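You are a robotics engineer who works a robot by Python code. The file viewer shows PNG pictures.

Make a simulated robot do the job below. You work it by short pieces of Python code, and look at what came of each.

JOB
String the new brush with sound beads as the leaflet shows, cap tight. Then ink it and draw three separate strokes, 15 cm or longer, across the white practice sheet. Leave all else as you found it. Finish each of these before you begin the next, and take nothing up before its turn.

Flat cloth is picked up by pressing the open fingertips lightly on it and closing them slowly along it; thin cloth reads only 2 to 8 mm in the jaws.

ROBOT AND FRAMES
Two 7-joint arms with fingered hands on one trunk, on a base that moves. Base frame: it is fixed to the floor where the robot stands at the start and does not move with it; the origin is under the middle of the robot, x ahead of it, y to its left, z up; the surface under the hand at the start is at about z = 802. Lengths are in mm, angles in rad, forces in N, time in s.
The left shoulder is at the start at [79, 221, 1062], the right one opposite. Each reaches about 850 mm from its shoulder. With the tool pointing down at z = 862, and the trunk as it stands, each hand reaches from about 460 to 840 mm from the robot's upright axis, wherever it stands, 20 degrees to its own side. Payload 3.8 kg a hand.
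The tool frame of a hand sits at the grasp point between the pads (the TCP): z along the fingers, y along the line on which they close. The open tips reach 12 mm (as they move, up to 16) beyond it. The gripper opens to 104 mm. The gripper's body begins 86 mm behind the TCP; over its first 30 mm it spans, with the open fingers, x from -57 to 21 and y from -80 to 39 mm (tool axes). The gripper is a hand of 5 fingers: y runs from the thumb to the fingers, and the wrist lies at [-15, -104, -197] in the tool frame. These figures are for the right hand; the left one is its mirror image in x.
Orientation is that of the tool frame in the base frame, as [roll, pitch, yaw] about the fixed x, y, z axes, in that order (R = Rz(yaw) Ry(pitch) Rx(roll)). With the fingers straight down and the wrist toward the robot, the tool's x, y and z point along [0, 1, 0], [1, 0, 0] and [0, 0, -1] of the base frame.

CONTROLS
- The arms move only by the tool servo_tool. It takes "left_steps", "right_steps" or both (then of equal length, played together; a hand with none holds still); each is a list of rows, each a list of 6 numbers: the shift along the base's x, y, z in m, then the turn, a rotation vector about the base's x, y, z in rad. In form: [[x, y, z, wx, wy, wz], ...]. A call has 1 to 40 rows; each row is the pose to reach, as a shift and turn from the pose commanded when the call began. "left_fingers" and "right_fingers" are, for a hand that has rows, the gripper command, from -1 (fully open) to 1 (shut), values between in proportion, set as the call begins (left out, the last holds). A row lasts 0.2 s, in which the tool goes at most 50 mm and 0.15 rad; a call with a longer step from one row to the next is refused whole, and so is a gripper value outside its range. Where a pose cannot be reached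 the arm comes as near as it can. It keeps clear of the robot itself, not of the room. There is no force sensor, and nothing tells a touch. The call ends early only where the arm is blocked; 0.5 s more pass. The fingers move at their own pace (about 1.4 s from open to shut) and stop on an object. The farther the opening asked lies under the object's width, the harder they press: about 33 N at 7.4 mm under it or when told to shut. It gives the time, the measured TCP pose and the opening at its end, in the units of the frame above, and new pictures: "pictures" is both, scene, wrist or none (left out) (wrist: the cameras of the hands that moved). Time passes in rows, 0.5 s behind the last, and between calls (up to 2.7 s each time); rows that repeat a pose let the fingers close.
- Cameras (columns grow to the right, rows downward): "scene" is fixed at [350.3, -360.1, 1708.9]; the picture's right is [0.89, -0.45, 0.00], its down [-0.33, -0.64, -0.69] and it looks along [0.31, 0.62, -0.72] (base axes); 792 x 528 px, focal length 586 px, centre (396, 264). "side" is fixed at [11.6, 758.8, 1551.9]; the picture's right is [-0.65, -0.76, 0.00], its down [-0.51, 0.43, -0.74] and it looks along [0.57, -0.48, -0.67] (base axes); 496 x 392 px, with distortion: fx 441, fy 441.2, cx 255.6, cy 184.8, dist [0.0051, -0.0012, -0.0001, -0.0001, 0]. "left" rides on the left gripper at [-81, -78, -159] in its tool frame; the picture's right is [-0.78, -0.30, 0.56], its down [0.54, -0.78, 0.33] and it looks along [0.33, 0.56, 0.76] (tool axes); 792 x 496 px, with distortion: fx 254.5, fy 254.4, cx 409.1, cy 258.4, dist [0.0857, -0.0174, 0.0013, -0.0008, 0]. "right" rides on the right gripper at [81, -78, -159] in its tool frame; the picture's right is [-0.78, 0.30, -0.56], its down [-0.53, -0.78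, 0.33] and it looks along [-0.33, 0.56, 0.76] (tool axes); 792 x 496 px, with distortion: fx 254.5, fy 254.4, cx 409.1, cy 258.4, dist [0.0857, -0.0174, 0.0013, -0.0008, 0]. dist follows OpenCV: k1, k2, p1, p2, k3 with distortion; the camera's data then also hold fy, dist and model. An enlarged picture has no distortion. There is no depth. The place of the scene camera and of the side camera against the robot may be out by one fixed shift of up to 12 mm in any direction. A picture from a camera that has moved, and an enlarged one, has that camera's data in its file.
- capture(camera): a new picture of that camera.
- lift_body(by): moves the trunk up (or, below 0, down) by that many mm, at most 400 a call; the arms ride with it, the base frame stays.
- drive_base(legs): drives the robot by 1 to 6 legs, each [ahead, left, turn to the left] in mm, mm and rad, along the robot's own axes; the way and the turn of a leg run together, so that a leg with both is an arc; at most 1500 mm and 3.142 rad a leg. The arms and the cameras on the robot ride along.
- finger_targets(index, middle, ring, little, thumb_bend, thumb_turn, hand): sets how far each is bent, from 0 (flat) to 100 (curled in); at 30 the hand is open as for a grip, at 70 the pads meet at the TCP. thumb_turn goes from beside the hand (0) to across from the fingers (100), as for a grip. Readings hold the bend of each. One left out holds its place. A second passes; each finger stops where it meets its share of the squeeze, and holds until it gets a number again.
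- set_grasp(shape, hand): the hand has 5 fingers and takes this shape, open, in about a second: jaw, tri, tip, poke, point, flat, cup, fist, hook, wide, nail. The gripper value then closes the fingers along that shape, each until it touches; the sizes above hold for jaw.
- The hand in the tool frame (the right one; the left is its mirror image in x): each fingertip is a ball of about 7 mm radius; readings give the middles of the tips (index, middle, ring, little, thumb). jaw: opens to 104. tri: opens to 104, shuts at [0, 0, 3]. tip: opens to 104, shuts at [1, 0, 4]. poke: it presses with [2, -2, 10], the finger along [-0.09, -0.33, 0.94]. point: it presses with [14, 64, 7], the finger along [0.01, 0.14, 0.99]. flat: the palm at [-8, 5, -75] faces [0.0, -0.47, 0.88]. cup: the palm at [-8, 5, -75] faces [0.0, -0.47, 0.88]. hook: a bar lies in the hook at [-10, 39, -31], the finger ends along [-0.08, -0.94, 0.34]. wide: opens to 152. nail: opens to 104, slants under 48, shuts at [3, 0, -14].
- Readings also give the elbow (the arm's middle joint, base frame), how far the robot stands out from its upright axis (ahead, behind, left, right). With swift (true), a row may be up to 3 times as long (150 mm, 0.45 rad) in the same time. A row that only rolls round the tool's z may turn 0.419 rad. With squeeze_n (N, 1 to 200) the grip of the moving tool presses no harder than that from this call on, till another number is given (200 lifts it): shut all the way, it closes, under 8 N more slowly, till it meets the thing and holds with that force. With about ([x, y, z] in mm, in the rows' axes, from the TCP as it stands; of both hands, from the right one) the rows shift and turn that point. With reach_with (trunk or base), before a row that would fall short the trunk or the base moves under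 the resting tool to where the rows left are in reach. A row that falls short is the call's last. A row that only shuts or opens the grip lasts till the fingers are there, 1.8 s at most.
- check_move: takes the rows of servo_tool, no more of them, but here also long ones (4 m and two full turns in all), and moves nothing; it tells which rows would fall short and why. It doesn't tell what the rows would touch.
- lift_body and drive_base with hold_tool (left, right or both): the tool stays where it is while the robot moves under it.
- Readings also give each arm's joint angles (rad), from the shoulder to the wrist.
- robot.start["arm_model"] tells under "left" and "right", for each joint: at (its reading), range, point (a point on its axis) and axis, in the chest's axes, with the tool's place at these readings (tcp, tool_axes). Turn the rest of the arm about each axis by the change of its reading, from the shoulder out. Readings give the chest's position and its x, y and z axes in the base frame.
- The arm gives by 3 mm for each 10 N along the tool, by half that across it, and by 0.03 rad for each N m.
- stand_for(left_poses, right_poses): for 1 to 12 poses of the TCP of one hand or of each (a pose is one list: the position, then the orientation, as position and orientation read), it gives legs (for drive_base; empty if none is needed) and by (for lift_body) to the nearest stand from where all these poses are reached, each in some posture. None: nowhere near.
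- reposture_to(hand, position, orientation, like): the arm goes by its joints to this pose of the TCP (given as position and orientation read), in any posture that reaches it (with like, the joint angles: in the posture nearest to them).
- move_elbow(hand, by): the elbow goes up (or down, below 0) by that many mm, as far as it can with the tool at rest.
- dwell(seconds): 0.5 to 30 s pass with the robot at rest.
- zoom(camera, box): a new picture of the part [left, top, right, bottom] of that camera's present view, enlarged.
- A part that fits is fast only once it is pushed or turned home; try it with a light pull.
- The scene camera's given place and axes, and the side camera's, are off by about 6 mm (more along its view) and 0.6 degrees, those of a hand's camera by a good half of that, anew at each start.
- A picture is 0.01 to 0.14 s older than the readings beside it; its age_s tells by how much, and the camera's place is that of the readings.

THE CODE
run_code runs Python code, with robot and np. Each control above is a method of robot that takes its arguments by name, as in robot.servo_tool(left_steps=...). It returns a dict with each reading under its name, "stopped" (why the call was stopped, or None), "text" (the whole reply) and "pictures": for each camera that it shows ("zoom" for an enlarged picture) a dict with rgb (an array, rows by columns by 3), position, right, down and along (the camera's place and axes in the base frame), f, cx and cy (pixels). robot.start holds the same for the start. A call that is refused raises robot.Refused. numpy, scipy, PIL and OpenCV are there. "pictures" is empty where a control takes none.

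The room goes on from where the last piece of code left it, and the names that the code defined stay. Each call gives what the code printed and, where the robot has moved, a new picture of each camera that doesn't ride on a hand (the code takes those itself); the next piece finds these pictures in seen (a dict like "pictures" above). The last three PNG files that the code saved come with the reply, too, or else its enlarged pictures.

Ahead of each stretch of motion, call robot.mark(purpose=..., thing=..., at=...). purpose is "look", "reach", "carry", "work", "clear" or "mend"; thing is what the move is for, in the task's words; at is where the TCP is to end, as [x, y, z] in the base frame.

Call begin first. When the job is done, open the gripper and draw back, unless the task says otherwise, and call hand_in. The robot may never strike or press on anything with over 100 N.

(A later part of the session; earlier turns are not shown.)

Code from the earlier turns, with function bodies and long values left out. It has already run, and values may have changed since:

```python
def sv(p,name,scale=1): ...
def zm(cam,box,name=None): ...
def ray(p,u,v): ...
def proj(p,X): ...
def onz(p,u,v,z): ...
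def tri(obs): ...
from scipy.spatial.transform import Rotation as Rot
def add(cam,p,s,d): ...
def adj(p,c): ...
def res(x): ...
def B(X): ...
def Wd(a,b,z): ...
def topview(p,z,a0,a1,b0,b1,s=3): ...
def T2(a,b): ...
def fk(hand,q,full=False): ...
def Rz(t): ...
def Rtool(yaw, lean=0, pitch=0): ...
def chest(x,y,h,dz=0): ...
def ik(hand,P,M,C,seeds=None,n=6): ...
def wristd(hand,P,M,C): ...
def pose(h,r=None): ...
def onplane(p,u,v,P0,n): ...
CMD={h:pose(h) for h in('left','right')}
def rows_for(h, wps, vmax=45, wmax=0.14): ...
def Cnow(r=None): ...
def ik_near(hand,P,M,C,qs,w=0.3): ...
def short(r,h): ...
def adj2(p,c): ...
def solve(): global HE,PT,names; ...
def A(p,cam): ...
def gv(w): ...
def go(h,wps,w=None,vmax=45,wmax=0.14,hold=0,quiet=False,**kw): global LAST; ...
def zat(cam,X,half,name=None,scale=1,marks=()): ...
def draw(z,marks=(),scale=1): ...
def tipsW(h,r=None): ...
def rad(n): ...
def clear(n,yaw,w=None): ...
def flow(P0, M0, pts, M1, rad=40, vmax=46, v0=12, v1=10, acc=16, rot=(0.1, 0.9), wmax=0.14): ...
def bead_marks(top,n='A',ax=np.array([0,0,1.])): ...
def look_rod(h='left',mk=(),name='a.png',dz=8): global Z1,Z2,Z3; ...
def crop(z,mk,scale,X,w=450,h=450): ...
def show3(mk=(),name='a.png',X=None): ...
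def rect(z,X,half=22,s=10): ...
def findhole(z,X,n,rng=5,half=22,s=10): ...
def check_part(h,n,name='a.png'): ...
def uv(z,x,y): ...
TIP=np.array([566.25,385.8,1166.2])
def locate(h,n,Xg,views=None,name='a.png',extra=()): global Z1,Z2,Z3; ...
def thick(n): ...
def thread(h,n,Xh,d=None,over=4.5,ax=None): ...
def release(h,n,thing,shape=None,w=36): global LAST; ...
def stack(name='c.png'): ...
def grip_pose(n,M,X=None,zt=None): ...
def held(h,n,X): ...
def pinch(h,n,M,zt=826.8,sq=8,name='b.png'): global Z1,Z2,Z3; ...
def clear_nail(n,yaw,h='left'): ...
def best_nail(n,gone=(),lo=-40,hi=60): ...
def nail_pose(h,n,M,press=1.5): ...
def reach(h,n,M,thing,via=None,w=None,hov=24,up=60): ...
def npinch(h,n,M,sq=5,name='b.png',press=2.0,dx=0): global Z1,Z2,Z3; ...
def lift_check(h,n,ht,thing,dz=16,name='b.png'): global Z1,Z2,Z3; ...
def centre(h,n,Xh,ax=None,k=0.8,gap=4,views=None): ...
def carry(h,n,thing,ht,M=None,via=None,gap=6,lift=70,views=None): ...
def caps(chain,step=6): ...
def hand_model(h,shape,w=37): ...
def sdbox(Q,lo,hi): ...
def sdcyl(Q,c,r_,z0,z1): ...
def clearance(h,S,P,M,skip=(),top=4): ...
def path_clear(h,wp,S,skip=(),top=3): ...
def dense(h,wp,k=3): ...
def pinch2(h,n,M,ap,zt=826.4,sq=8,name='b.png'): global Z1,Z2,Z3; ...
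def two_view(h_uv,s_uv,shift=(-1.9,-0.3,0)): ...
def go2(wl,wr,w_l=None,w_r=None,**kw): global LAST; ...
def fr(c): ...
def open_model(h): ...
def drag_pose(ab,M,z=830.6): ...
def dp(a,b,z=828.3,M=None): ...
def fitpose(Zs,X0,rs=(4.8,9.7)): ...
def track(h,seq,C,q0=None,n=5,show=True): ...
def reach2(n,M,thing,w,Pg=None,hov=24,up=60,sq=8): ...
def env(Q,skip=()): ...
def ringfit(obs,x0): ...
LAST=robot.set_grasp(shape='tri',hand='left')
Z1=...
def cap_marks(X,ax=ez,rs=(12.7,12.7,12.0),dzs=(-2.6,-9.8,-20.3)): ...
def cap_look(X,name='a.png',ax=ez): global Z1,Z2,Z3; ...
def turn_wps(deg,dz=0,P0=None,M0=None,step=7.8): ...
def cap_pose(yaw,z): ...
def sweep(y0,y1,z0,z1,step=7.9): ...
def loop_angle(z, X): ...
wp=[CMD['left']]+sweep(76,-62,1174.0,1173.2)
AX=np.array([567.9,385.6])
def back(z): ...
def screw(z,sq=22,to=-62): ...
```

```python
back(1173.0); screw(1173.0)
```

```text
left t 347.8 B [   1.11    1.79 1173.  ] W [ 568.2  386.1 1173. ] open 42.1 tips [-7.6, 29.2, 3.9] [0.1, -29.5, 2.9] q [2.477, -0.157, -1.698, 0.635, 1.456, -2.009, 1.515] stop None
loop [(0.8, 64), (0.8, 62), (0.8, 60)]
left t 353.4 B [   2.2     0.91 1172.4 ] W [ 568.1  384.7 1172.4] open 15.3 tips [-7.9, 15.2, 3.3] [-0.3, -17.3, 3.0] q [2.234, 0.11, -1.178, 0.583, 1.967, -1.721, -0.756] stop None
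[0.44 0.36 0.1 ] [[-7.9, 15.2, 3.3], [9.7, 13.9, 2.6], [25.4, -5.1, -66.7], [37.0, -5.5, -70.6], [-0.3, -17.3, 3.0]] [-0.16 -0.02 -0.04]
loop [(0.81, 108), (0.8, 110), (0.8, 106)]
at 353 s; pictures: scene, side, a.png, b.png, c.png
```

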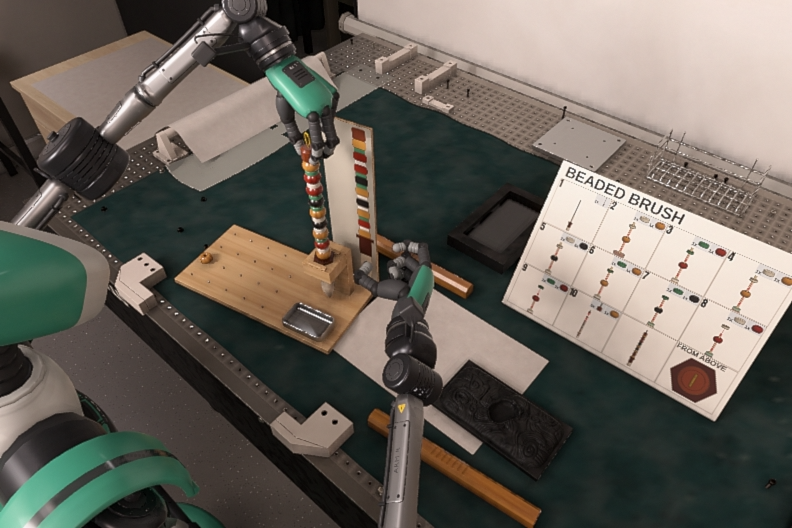

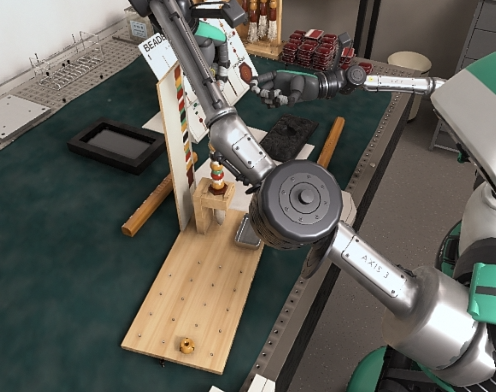

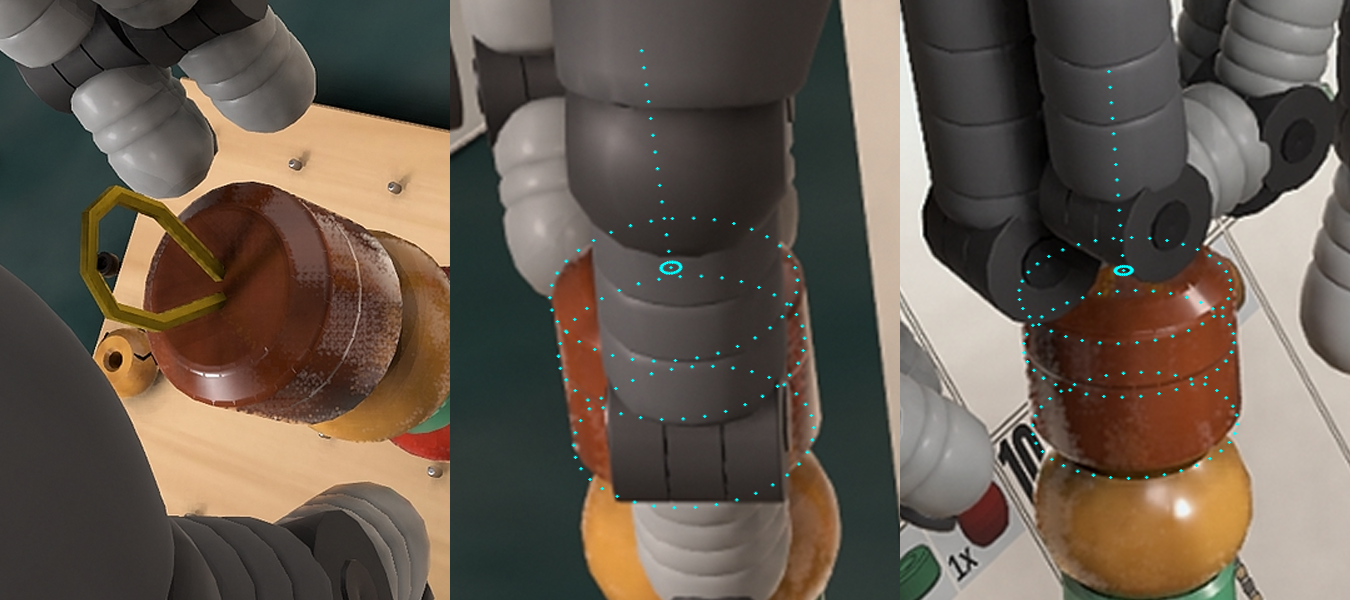

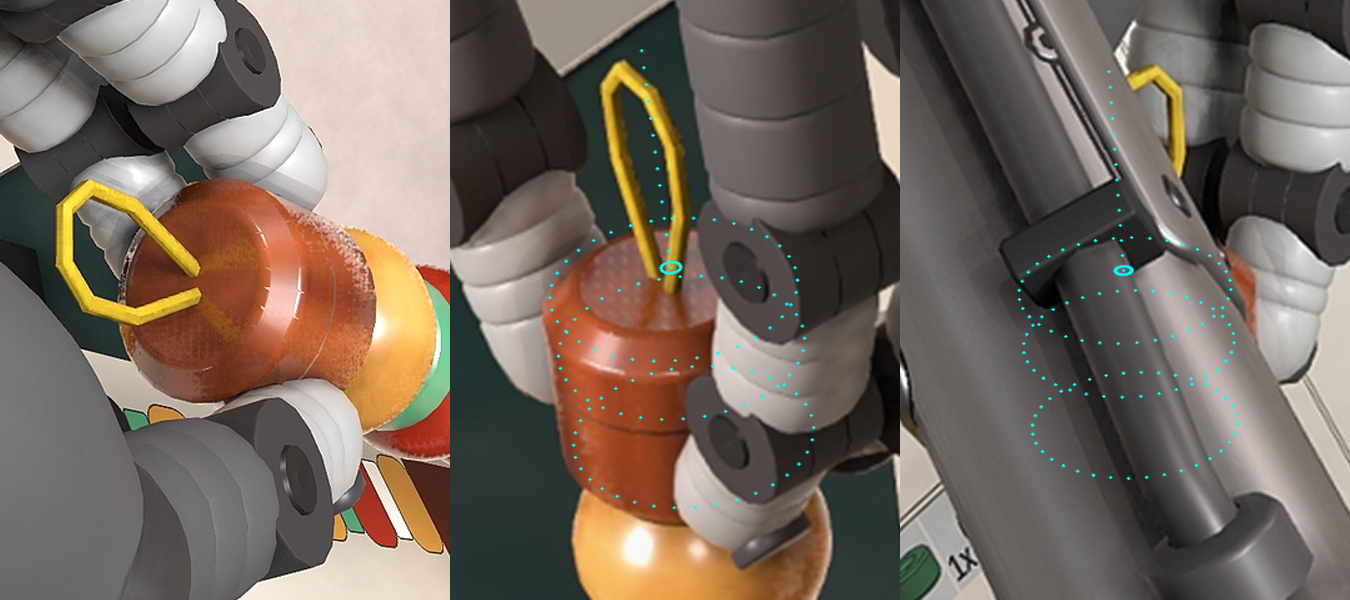

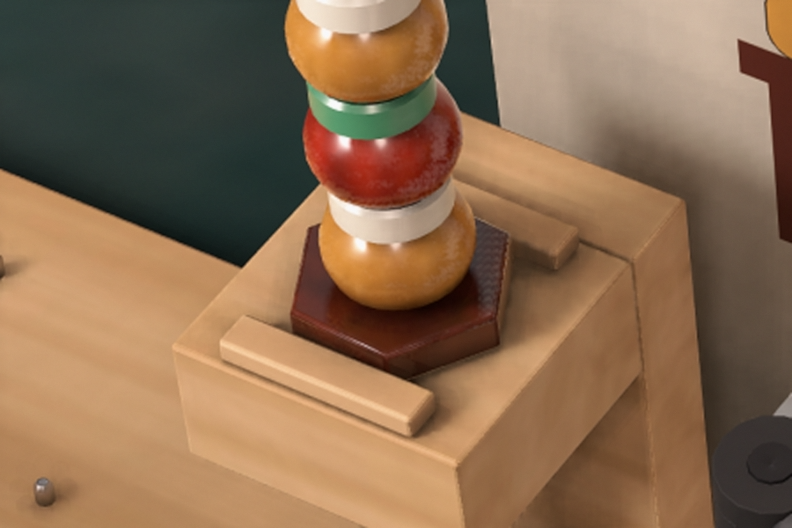

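```python
def cycle(z):
    global ZA
    wp=[CMD['left']]+sweep(-62,76,z,z)
    robot.mark(purpose='reach',thing='cap',at=[float(x) for x in wp[-1][0]])
    go('left',wp,w=44,quiet=True); cap_look(TIP+[0,0,15.5]); a0=loop_angle(Z1,TIP+[0,0,16])[0][1]
    wp=[CMD['left']]+sweep(76,-62,z,z-0.4)
    robot.mark(purpose='work',thing='cap',at=[float(x) for x in wp[-1][0]])
    r=go('left',wp,w=0,squeeze_n=22,quiet=True)
    cap_look(TIP+[0,0,15.5],'b.png'); zat('scene',Wd(0,0,945),25,'c.png'); a1=loop_angle(Z1,TIP+[0,0,16])[0][1]
    lag=(a1-(a0-138)+90)%180-90
    print(r['clock'],'loop',a0,a1,'lag',lag,r['left_fingertips'],Rot.from_matrix(pose('left')[1]@CMD['left'][1].T).as_rotvec()*57.3)
    return abs(lag)>12 or bool(r['stopped'])
for k in range(2):
    if cycle(1172.7-0.4*k): break
```

```text
364.7 loop 104 146 lag 0 [[-9.1, 13.3, 4.6], [7.7, 14.2, 2.4], [24.9, -4.4, -66.5], [37.3, -6.0, -71.1], [0.1, -17.4, 2.6]] [-0.19  0.29  0.42]
375.6 loop 142 6 lag 2 [[-8.5, 15.6, 4.1], [8.5, 13.9, 3.9], [24.9, -4.7, -64.9], [37.1, -4.2, -70.4], [0.1, -18.2, 3.2]] [-0.24  0.    0.08]
at 376 s; pictures: scene, side, a.png, b.png, c.png
```

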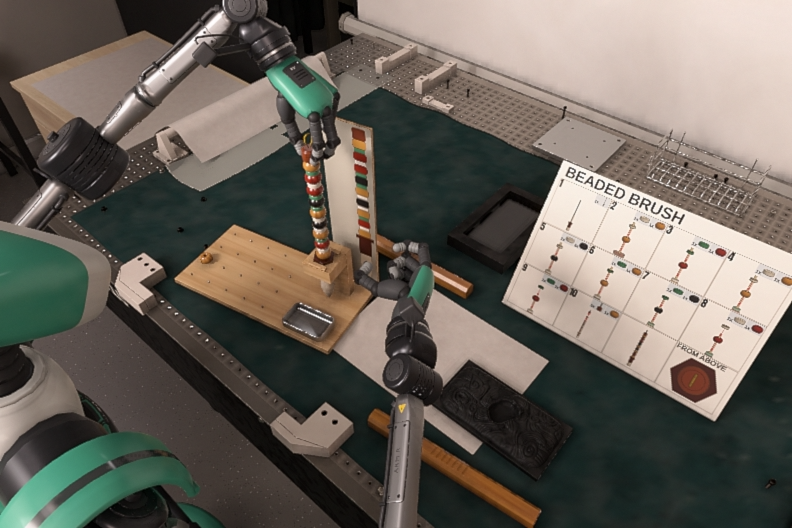

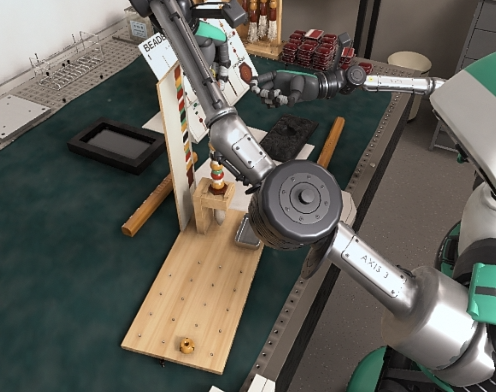

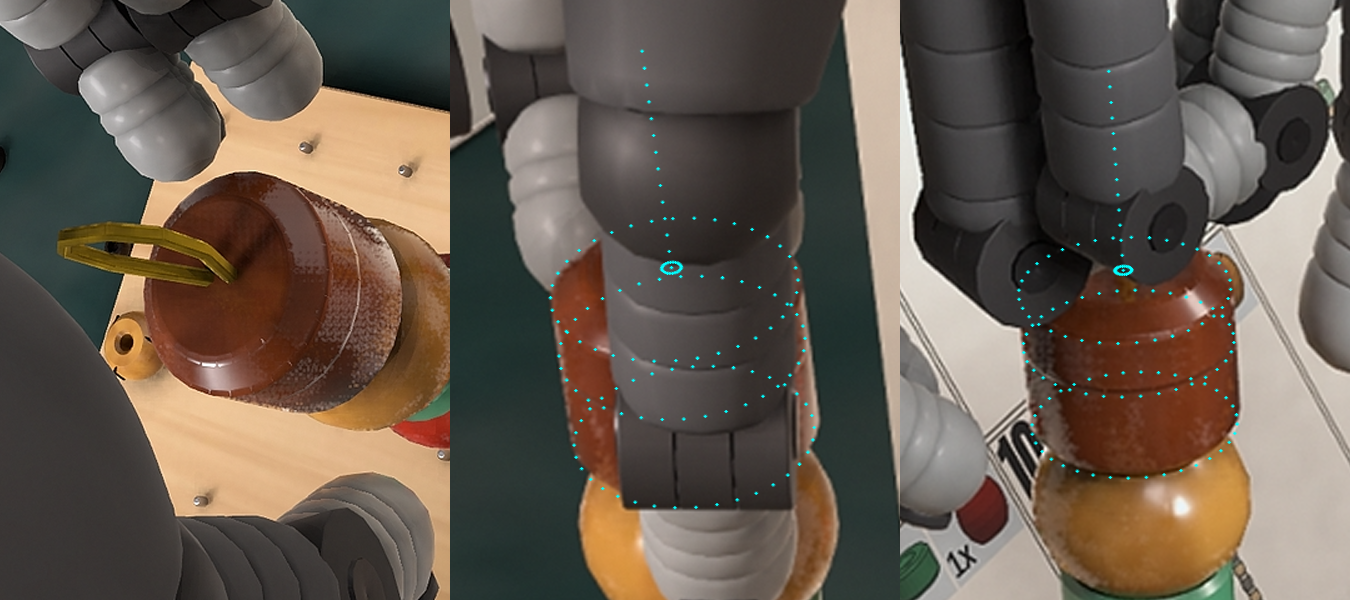

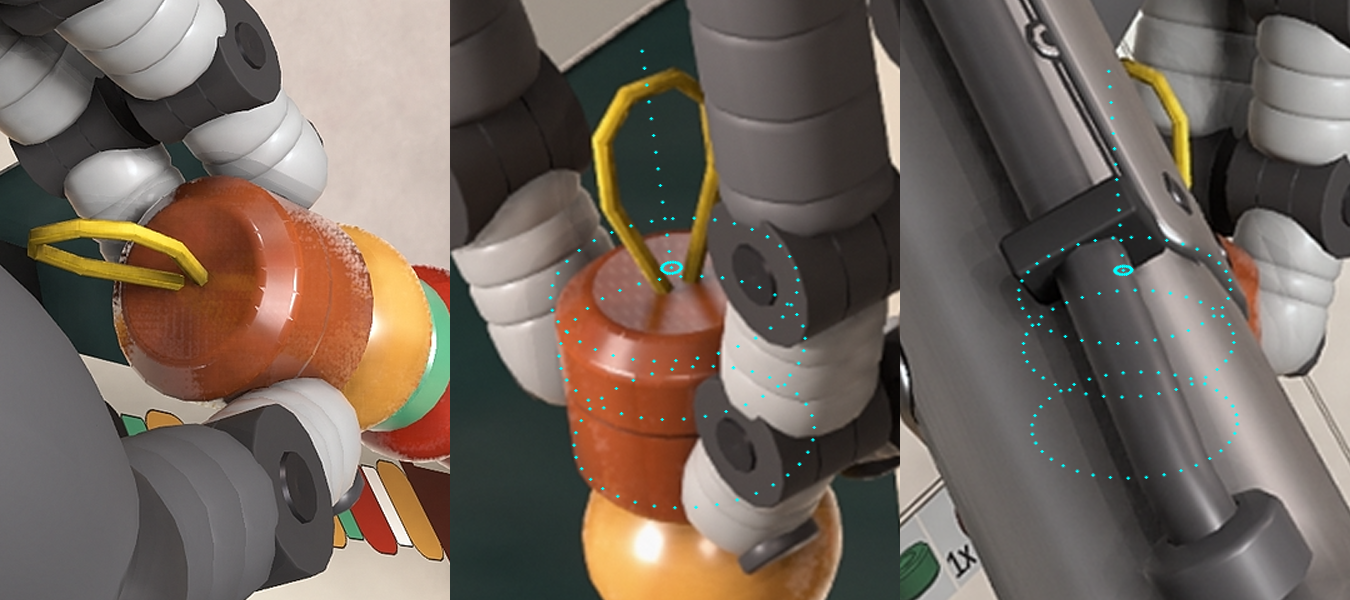

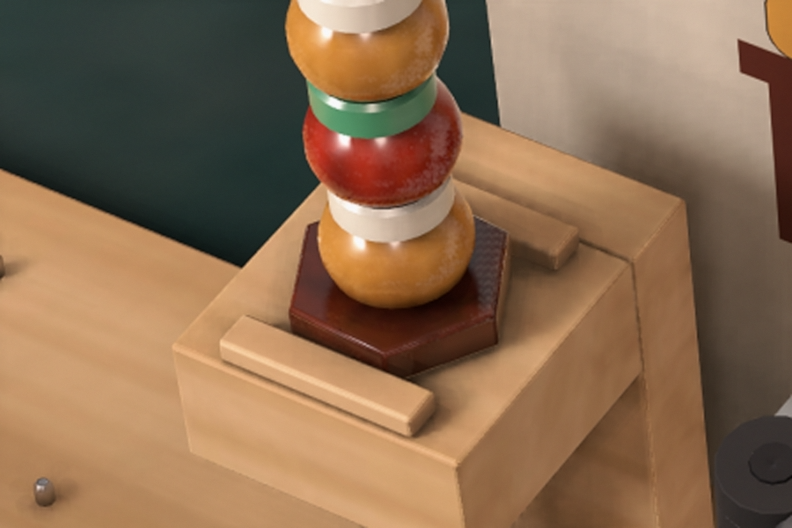

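```python
def cycle(z,dz=0.9,sq=22):
    wp=[CMD['left']]+sweep(-62,76,z,z)
    robot.mark(purpose='reach',thing='cap',at=[float(x) for x in wp[-1][0]])
    go('left',wp,w=44,quiet=True); cap_look(TIP+[0,0,15.5]); a0=loop_angle(Z1,TIP+[0,0,16])[0][1]
    wp=[CMD['left']]+sweep(76,-62,z,z-dz)
    robot.mark(purpose='work',thing='cap',at=[float(x) for x in wp[-1][0]])
    r=go('left',wp,w=0,squeeze_n=sq,quiet=True)
    cap_look(TIP+[0,0,15.5],'b.png'); zat('scene',Wd(0,0,945),25,'c.png'); a1=loop_angle(Z1,TIP+[0,0,16])[0][1]
    lag=(a1-(a0-138)+90)%180-90
    print(r['clock'],'loop',a0,a1,'lag',lag,r['left_fingertips'],Rot.from_matrix(pose('left')[1]@CMD['left'][1].T).as_rotvec()*57.3)
    return abs(lag)>12 or bool(r['stopped'])
for k in range(2):
    if cycle(1171.9-0.4*k): break
```

```text
386.7 loop 4 42 lag -4 [[-9.7, 9.2, 4.4], [9.3, 15.2, 3.5], [25.4, -5.3, -64.6], [36.9, -4.7, -70.6], [0.0, -17.6, 2.7]] [-0.21 -0.17  0.07]
397.5 loop 60 98 lag -4 [[-10.2, 12.0, 4.6], [9.0, 14.5, 2.8], [25.2, -3.4, -64.8], [36.9, -5.6, -70.7], [1.1, -18.5, 2.4]] [-0.08  0.22  0.07]
at 398 s; pictures: scene, side, a.png, b.png, c.png
```

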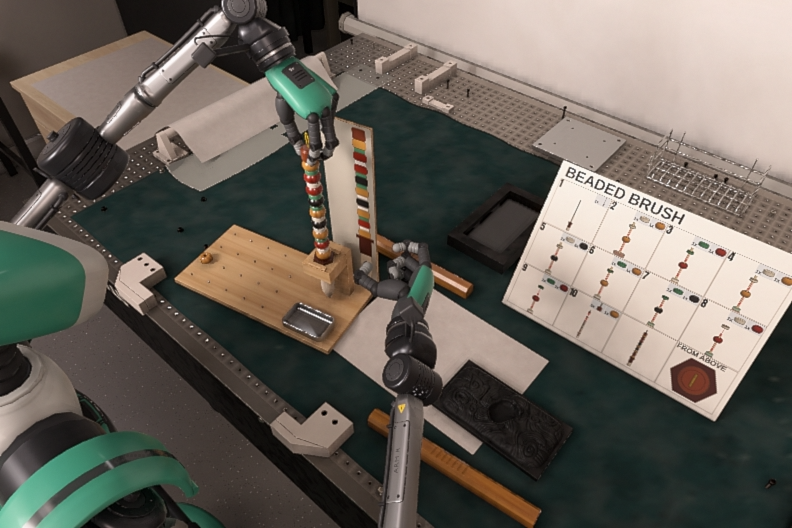

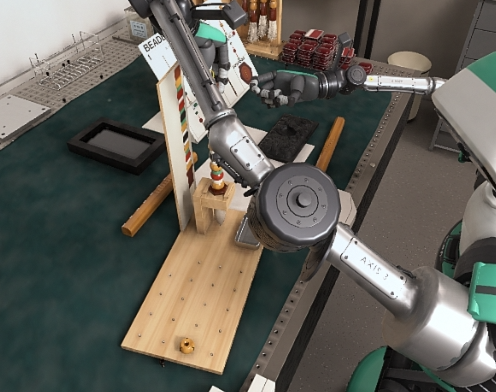

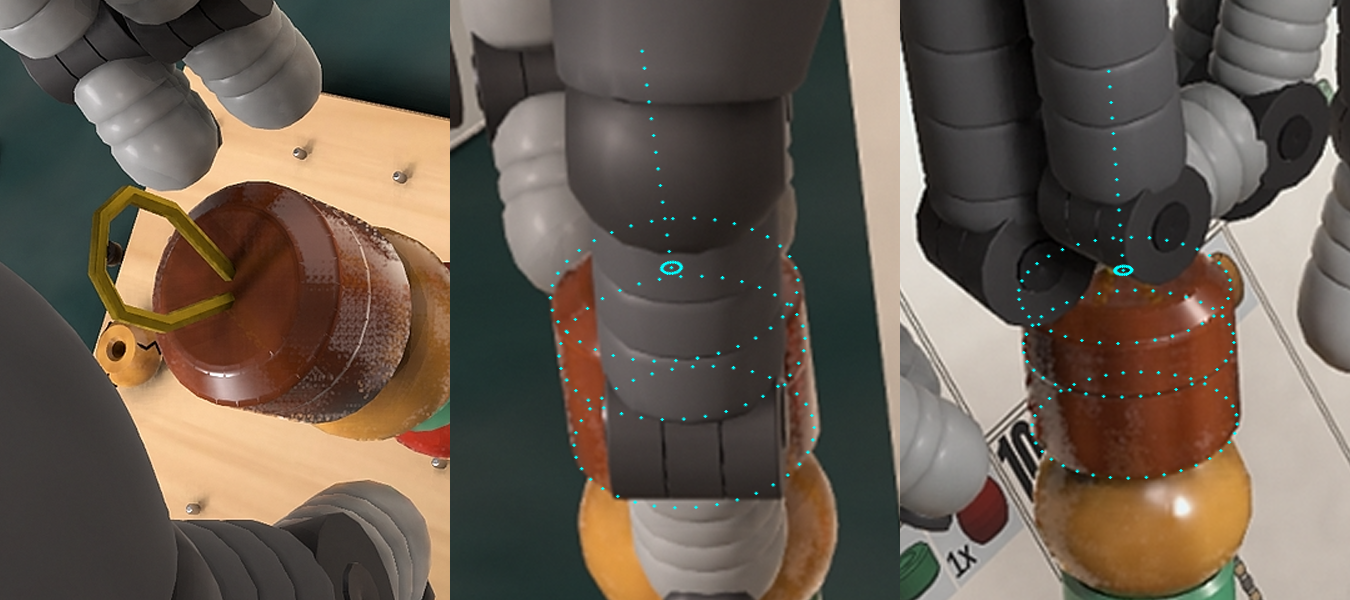

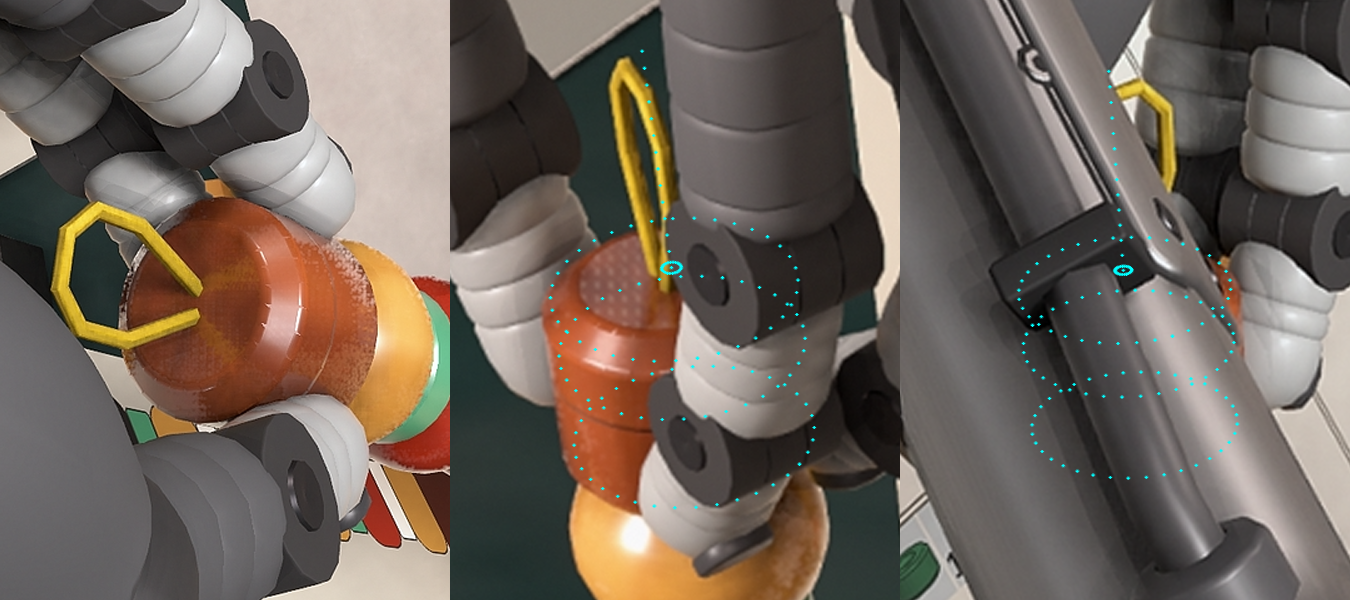

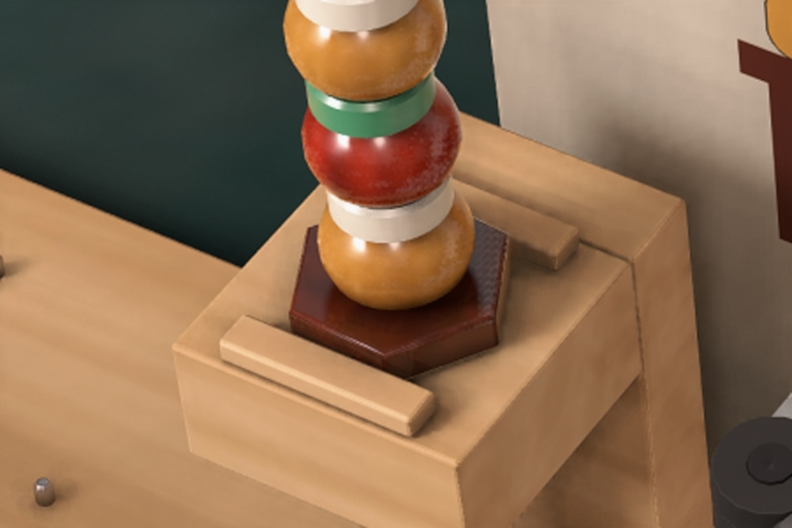

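```python
for k in range(2):
    if cycle(1171.0-0.4*k): break
```

```text
408.6 loop 94 138 lag 2 [[-8.5, 13.5, 4.0], [8.5, 15.3, 4.0], [25.8, -5.0, -64.6], [37.3, -4.9, -70.0], [0.6, -17.0, 3.8]] [-0.39 -0.08 -0.1 ]
419.6 loop 130 122 lag -50 [[-6.7, 0.4, 0.4], [8.6, 9.1, 2.0], [25.5, -4.2, -66.6], [37.2, -5.6, -70.2], [5.5, -1.1, -3.0]] [-0.21 -0.17  0.25]
at 420 s; pictures: scene, side, a.png, b.png, c.png
```

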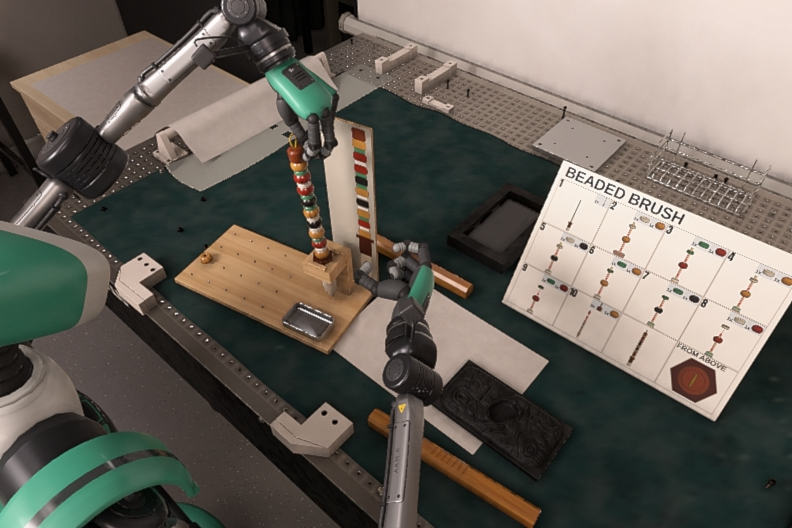

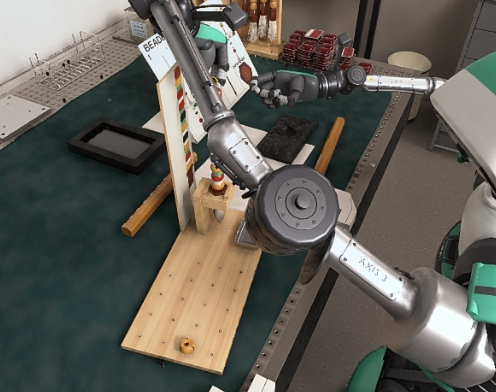

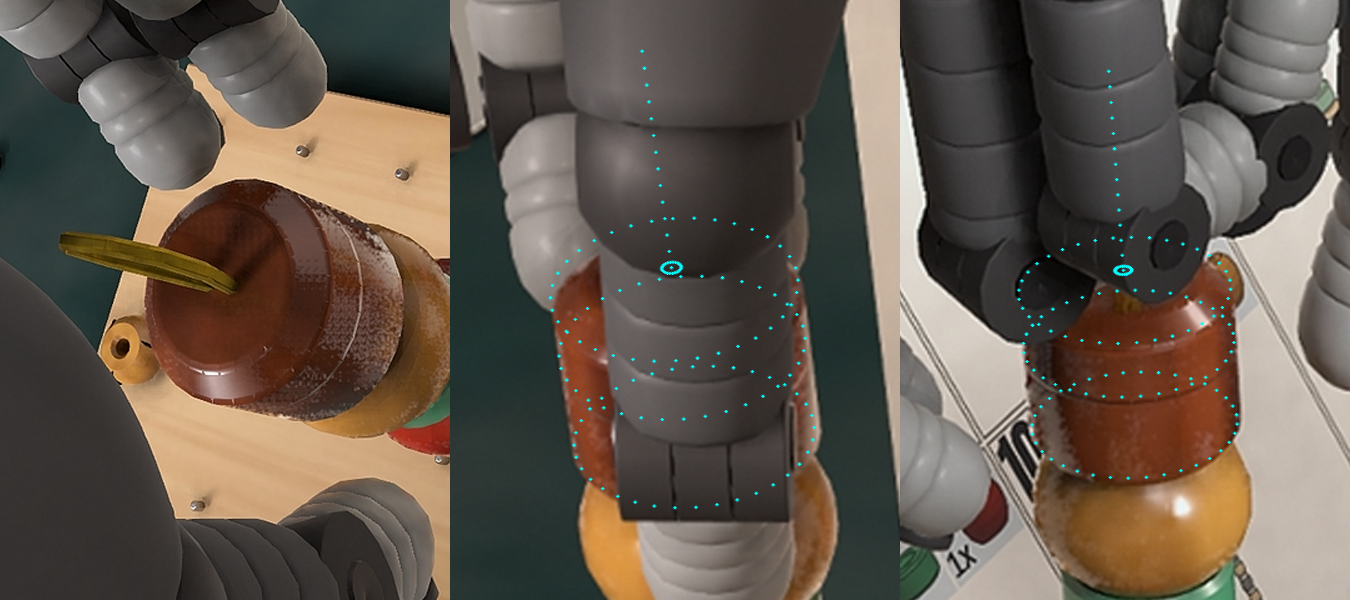

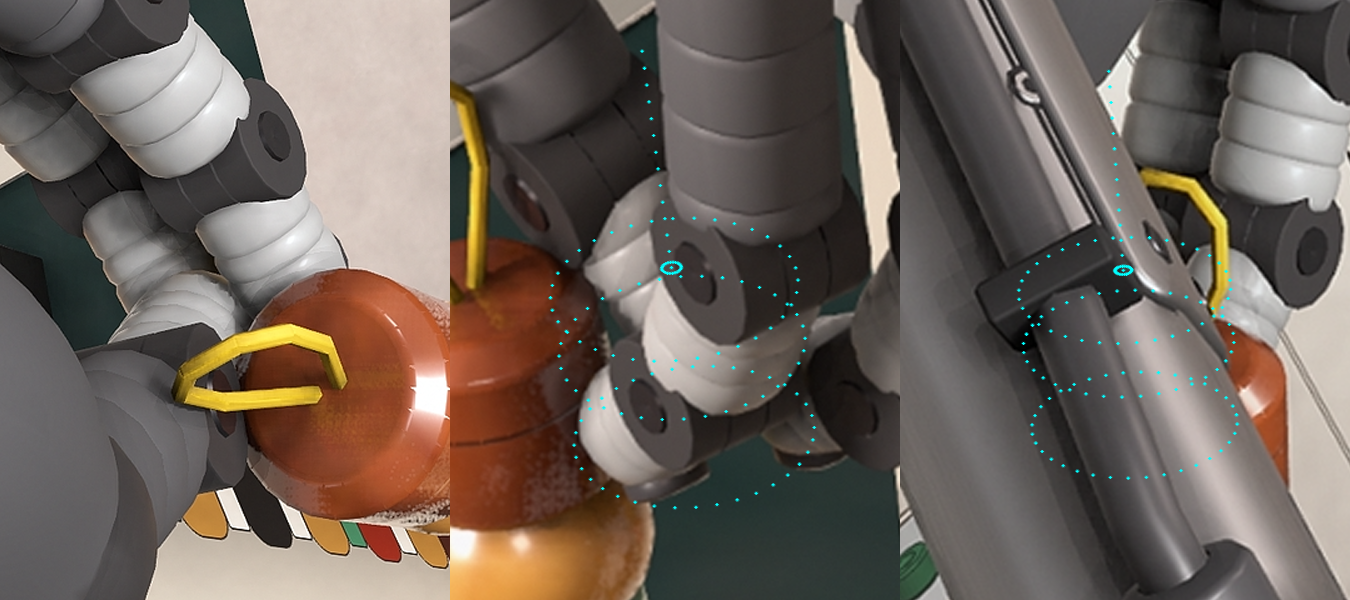

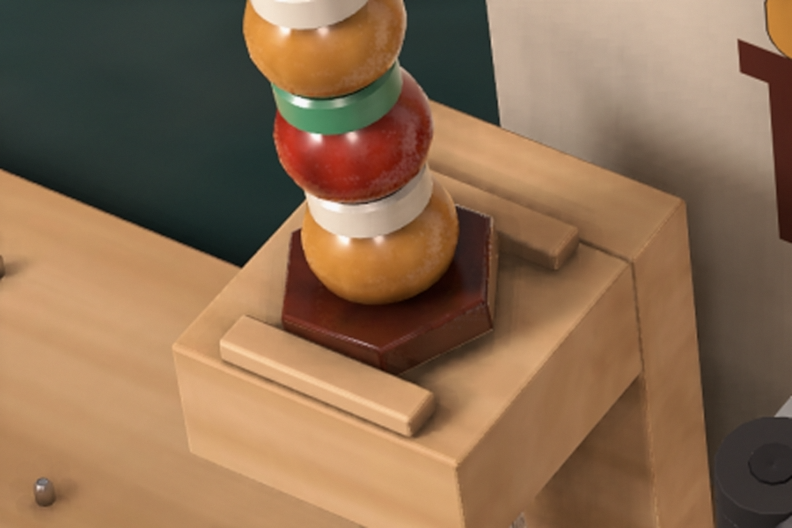

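```python
Z1=zat('left',TIP+[-15,0,20],60); Z2=zat('scene',TIP+[-15,0,20],36); Z3=zat('side',TIP+[-15,0,20],36)
sv(Z1['rgb'],'a.png'); sv(Z2['rgb'],'b.png'); zat('scene',Wd(0,0,900),50,'c.png');
print(LAST['text'])
```

```text
clock: 419.6
left_position: [568.0, 381.7, 1168.8]
left_orientation: [3.137, -0.001, 0.493]
left_opening: 11.7
left_shape: tri
left_bend: [73.0, 70.0, 100.0, 100.0, 66.0, 100.0]
left_fingertips: [[-6.7, 0.4, 0.4], [8.6, 9.1, 2.0], [25.5, -4.2, -66.6], [37.2, -5.6, -70.2], [5.5, -1.1, -3.0]]
left_joint angles: [2.225, 0.138, -1.192, 0.635, 1.983, -1.7, -0.735]
left_elbow: [252.8, 497.9, 1188.0]
right_position: [606.1, 227.7, 1073.7]
right_orientation: [-0.828, -1.568, -0.486]
right_opening: 43.8
right_shape: nail
right_bend: [62.0, 93.0, 95.0, 96.0, 40.0, 100.0]
right_fingertips: [[0.1, 28.6, -13.5], [-9.4, -3.2, -47.2], [-25.3, -7.3, -55.7], [-37.9, -8.1, -62.0], [1.1, -30.0, -15.0]]
right_joint angles: [1.037, 1.326, -0.723, 2.037, -0.824, 0.227, -2.419]
right_elbow: [360.7, -250.0, 1014.9]
left joints allow a turn about the tool's z of: [0.0, -2.443]
trunk travel left (down, up): [-150.0, 306.0]
robot x, y, heading: [21.0, 152.2, 0.386]
stands out: [656.0, 375.0, 319.0, 573.0]
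chest position: [61.1, 167.4, 1070.9]
chest axes: [[0.898, 0.3665, -0.2434], [-0.3778, 0.9259, 0.0003], [0.2255, 0.0917, 0.9699]]
at 420 s; pictures: a.png, b.png, c.png
```

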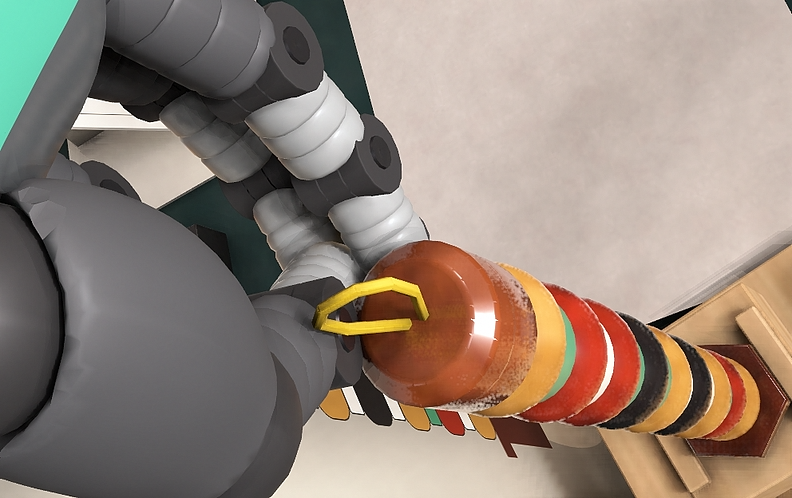

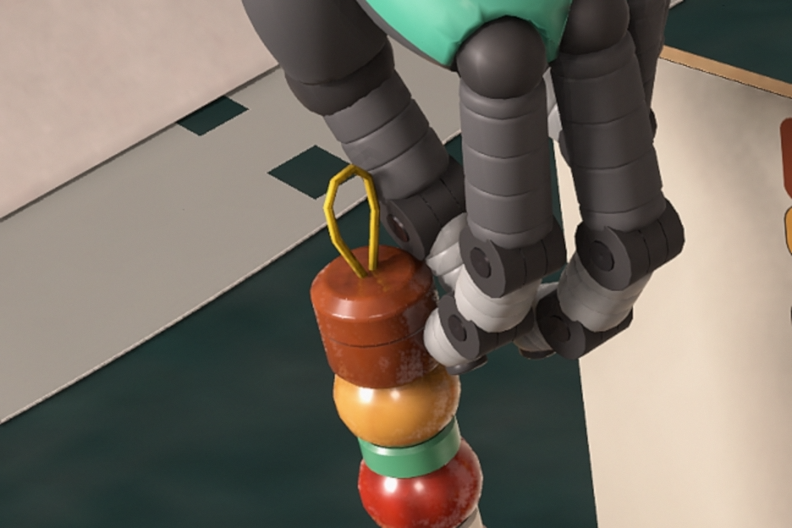

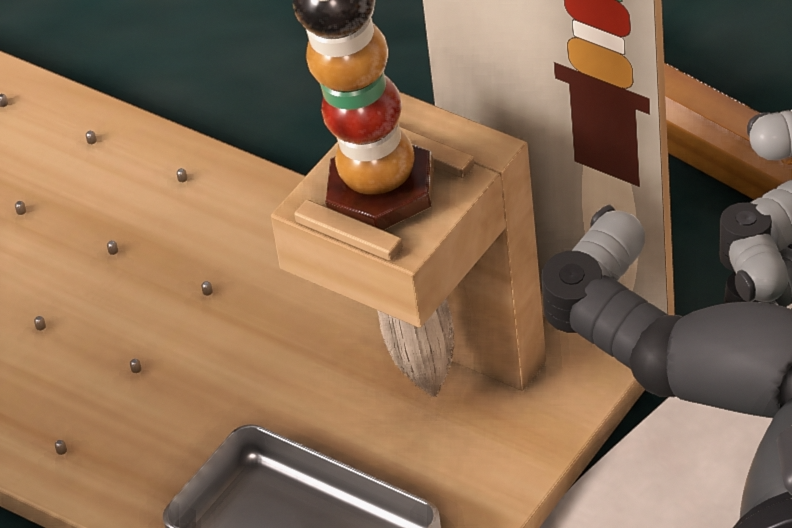

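```python
Xc,e=tri([(A(Z1,'left'),418,322),(A(Z2,'scene'),367,273)]); P,M=pose('left'); print(Xc-TIP,B(Xc),e,'tool',M.T@(Xc-P))
print(loop_angle(Z1,Xc),loop_angle(Z2,Xc))
```

```text
[-18.09   9.68  13.46] [ -17.98   -9.4  1179.66] [1.75, 1.75] tool [-10.94 -21.48 -10.97]
[(0.67, 24), (0.66, 22), (0.64, 26)] [(0.43, 34), (0.43, 32), (0.42, 36)]
at 420 s; pictures: none, as the robot has not moved
```

```python
P0,M0=CMD['left']; ct=np.array([-12,-20.5,0]); c0=P0+M0@ct; c1=np.r_[AX,P0[2]]
wp=[]
for t in (0.08,0.25,0.45,0.65,0.83,1.0):
    M_=Rtool(-62+32*t); wp.append((c0+(c1-c0)*t-M_@ct,M_,50))
M_=Rtool(-24); wp.append((c1-M_@(ct+[-7,0,0])+[0,0,2],M_,50))
print(B(wp[-1][0]),path_clear('left',wp,hand_model('left','tip',10),top=12)[:1],[clearance('left',hand_model('left','tip',10),wp[-1][0],wp[-1][1],top=6)])
c=robot.check_move(left_steps=rows_for('left',wp))['text']; print(c[:200])
if c.startswith('every'):
    robot.mark(purpose='mend',thing='brush',at=[float(x) for x in wp[-1][0]])
    go('left',wp); print(LAST['left_fingertips'])
    cap_look(TIP+[0,0,14.5]); zat('scene',Wd(0,0,945),25,'c.png'); print(loop_angle(Z2,TIP+[0,0,14.5]),loop_angle(Z1,TIP+[0,0,14.5]))
```

```text
[   8.91   28.16 1171.7 ] [(-1.1, 1, 'thumb', 'rod')] [[(5.4, 'thumb', 'stack'), (10.2, 'thumb', 'rod'), (16.3, 'curl', 'card'), (20.2, 'index', 'stack'), (27.6, 'index', 'card'), (28.7, 'index', 'rod')]]
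every row is in reach
left fingertips at the last pose, as now bent (base frame): [[593.0, 387.0, 1172.0], [606.0, 399.0, 1170.0], [601.0, 419.0, 1238.0], [604.0, 431.0, 1242.0], [595.0, 399.0, 1174.0
left t 421.6 B [   9.12   28.08 1170.8 ] W [ 594.4  394.4 1170.8] open 0.0 tips [-9.1, 7.7, 3.4] [-0.6, 4.9, -1.1] q [2.285, 0.255, -1.367, 0.911, 1.799, -1.449, -0.042] stop None
[[-9.1, 7.7, 3.4], [10.4, -3.7, -1.2], [25.1, -6.0, -64.2], [35.5, -7.3, -68.7], [-0.6, 4.9, -1.1]]
[(0.62, 34), (0.61, 36), (0.61, 32)] [(0.76, 26), (0.76, 24), (0.75, 30)]
at 422 s; pictures: scene, side, a.png, c.png
```

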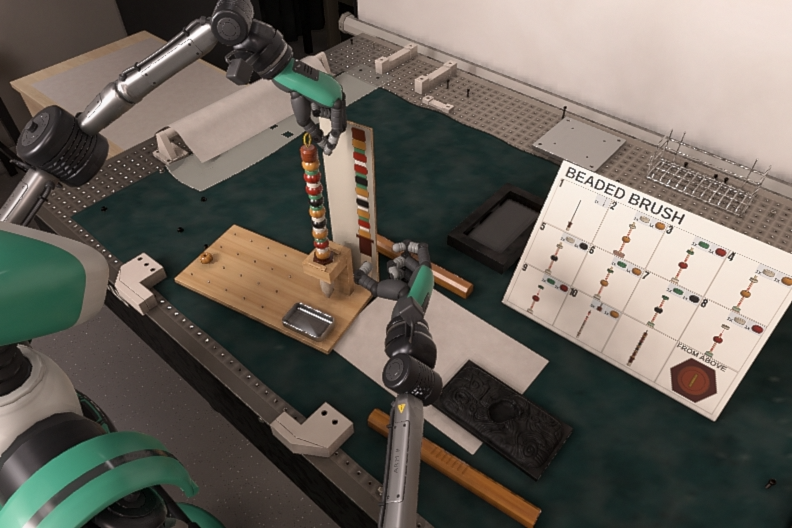

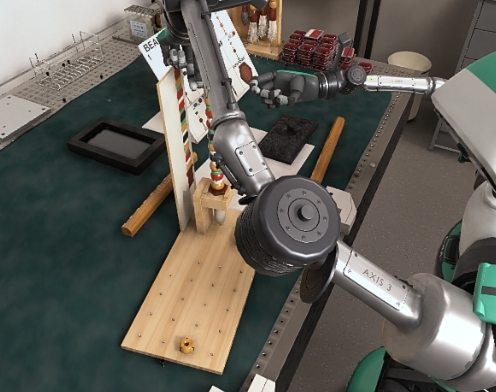

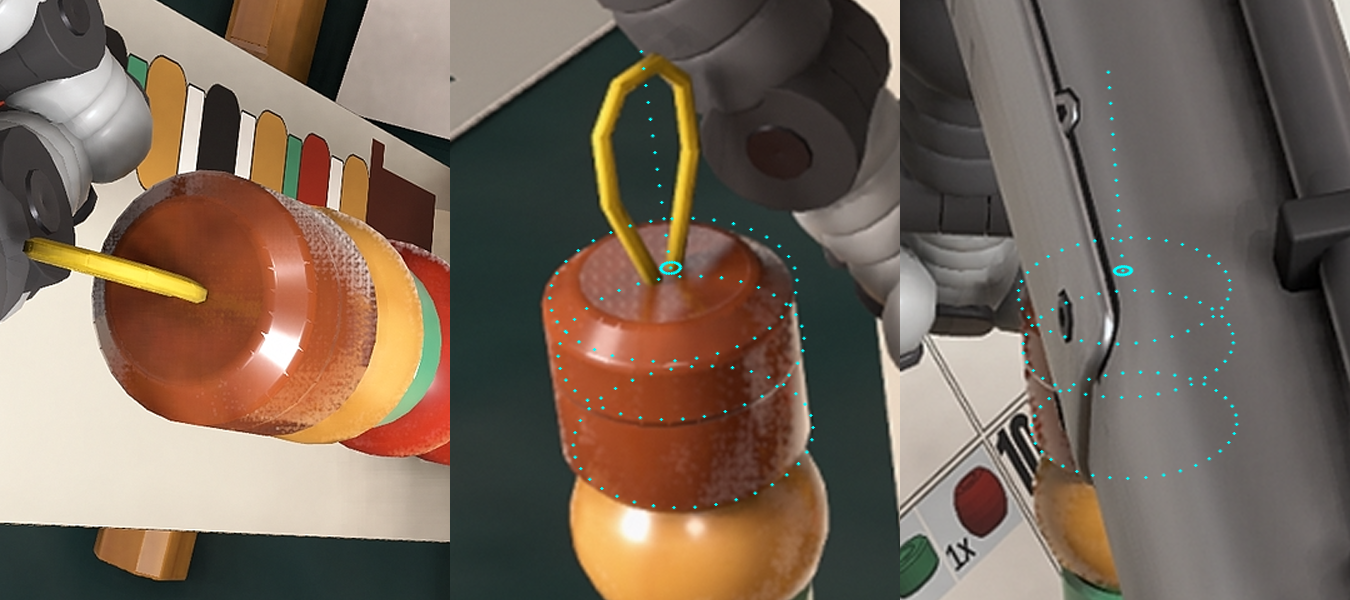

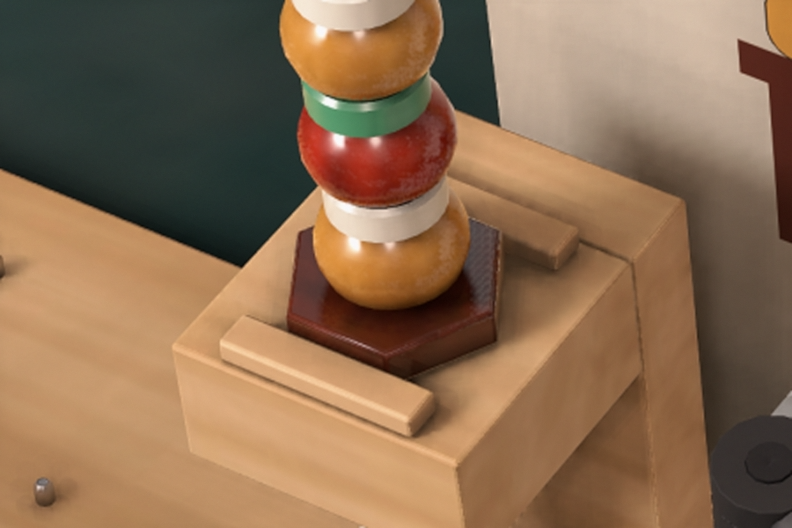

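```python
def rel(yaw,cx,cy,z): M_=Rtool(yaw); return (np.r_[AX,z]-M_@np.array([cx,cy,0]),M_,50)
wp=[rel(-23,-22,-20,1181),rel(-19,-23,-16,1192),rel(-13,-21,-9,1196),rel(-6,-15,-4,1196),rel(1,-8,-1.5,1193),rel(8,-2,-1,1187),rel(14,0.5,-1,1179),rel(19,0.8,-1,1173),rel(20,0.8,-1,1171)]
c=robot.check_move(left_steps=rows_for('left',wp))['text']; print(c[:100])
if c.startswith('every'):
    robot.mark(purpose='reach',thing='cap',at=[float(x) for x in wp[-1][0]])
    go('left',wp,w=46,squeeze_n=200); print(LAST['left_fingertips'])
    cap_look(TIP+[0,0,14.5]); print(loop_angle(Z2,TIP+[0,0,14.5]),loop_angle(Z1,TIP+[0,0,14.5]),loop_angle(Z3,TIP+[0,0,14.5])); ZB=(Z1,Z2,Z3)
```

```text
every row is in reach
left fingertips at the last pose, as now bent (base frame): [[579.0, 379.0, 11
left t 424.0 B [   2.94    1.62 1171.  ] W [ 569.1  384.5 1171. ] open 46.6 tips [-9.5, 29.9, 3.4] [-0.1, -31.1, 2.7] q [2.473, 0.276, -1.6, 1.196, 1.609, -1.531, 0.885] stop None
[[-9.5, 29.9, 3.4], [9.3, 29.3, 3.3], [24.8, -7.2, -55.2], [36.6, -8.6, -61.9], [-0.1, -31.1, 2.7]]
[(0.7, 34), (0.69, 32), (0.68, 36)] [(0.84, 32), (0.83, 34), (0.83, 30)] [(0.45, 22), (0.45, 20), (0.45, 18)]
at 424 s; pictures: scene, side, a.png
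```

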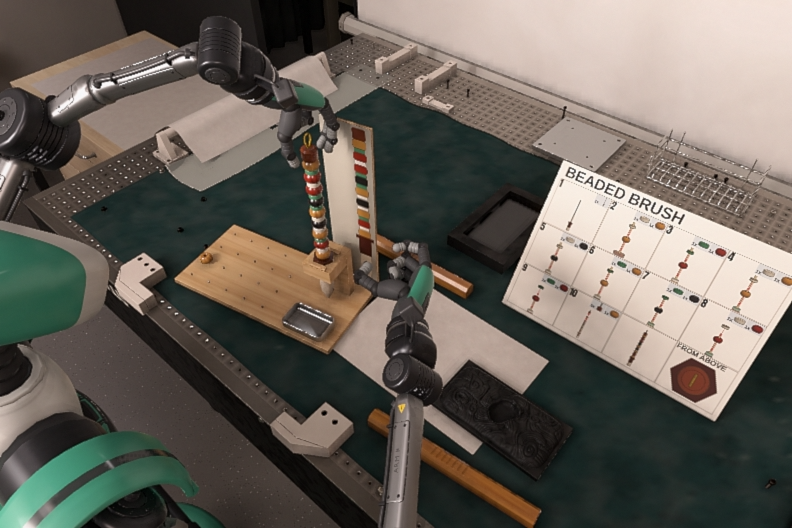

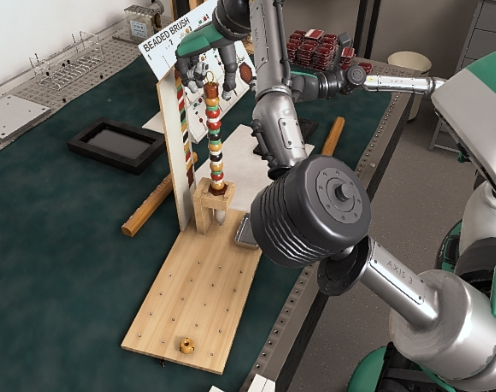

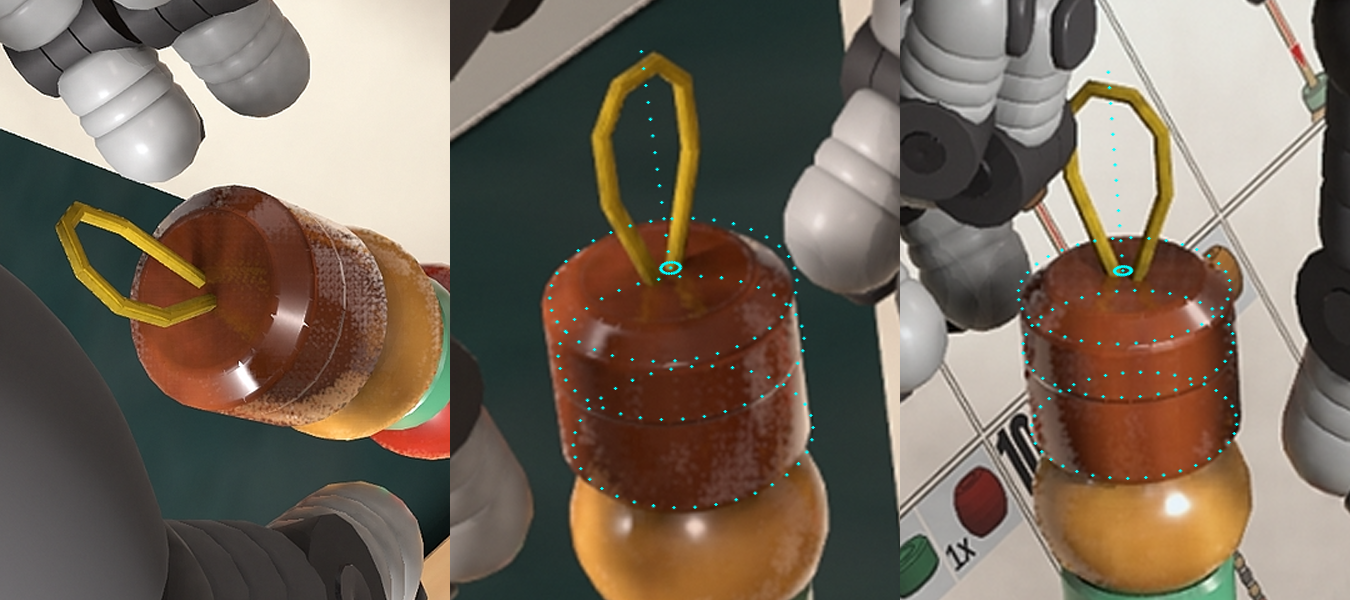

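```python
wp=[CMD['left']]*2+sweep(20,2,1171,1170.6,step=4)
robot.mark(purpose='work',thing='cap',at=[float(x) for x in wp[-1][0]])
go('left',wp,w=0,squeeze_n=32); print(LAST['left_fingertips'],Rot.from_matrix(pose('left')[1]@CMD['left'][1].T).as_rotvec()*57.3)
cap_look(TIP+[0,0,14.5]); zat('scene',Wd(0,0,945),25,'c.png'); print(loop_angle(Z2,TIP+[0,0,14.5]),loop_angle(Z1,TIP+[0,0,14.5]))
```

```text
left t 427.3 B [   3.61    1.89 1171.  ] W [ 569.7  384.1 1171. ] open 15.8 tips [-9.3, 13.1, 3.5] [-0.9, -14.9, 1.6] q [2.403, 0.337, -1.508, 1.206, 1.66, -1.452, 0.579] stop None
[[-9.3, 13.1, 3.5], [10.9, 16.5, 2.4], [25.3, -3.6, -66.0], [36.4, -5.1, -70.7], [-0.9, -14.9, 1.6]] [ 0.   -0.09  0.3 ]
[(0.66, 32), (0.66, 30), (0.65, 28)] [(0.55, 28), (0.55, 26), (0.54, 30)]
at 427 s; pictures: scene, side, a.png, c.png
```

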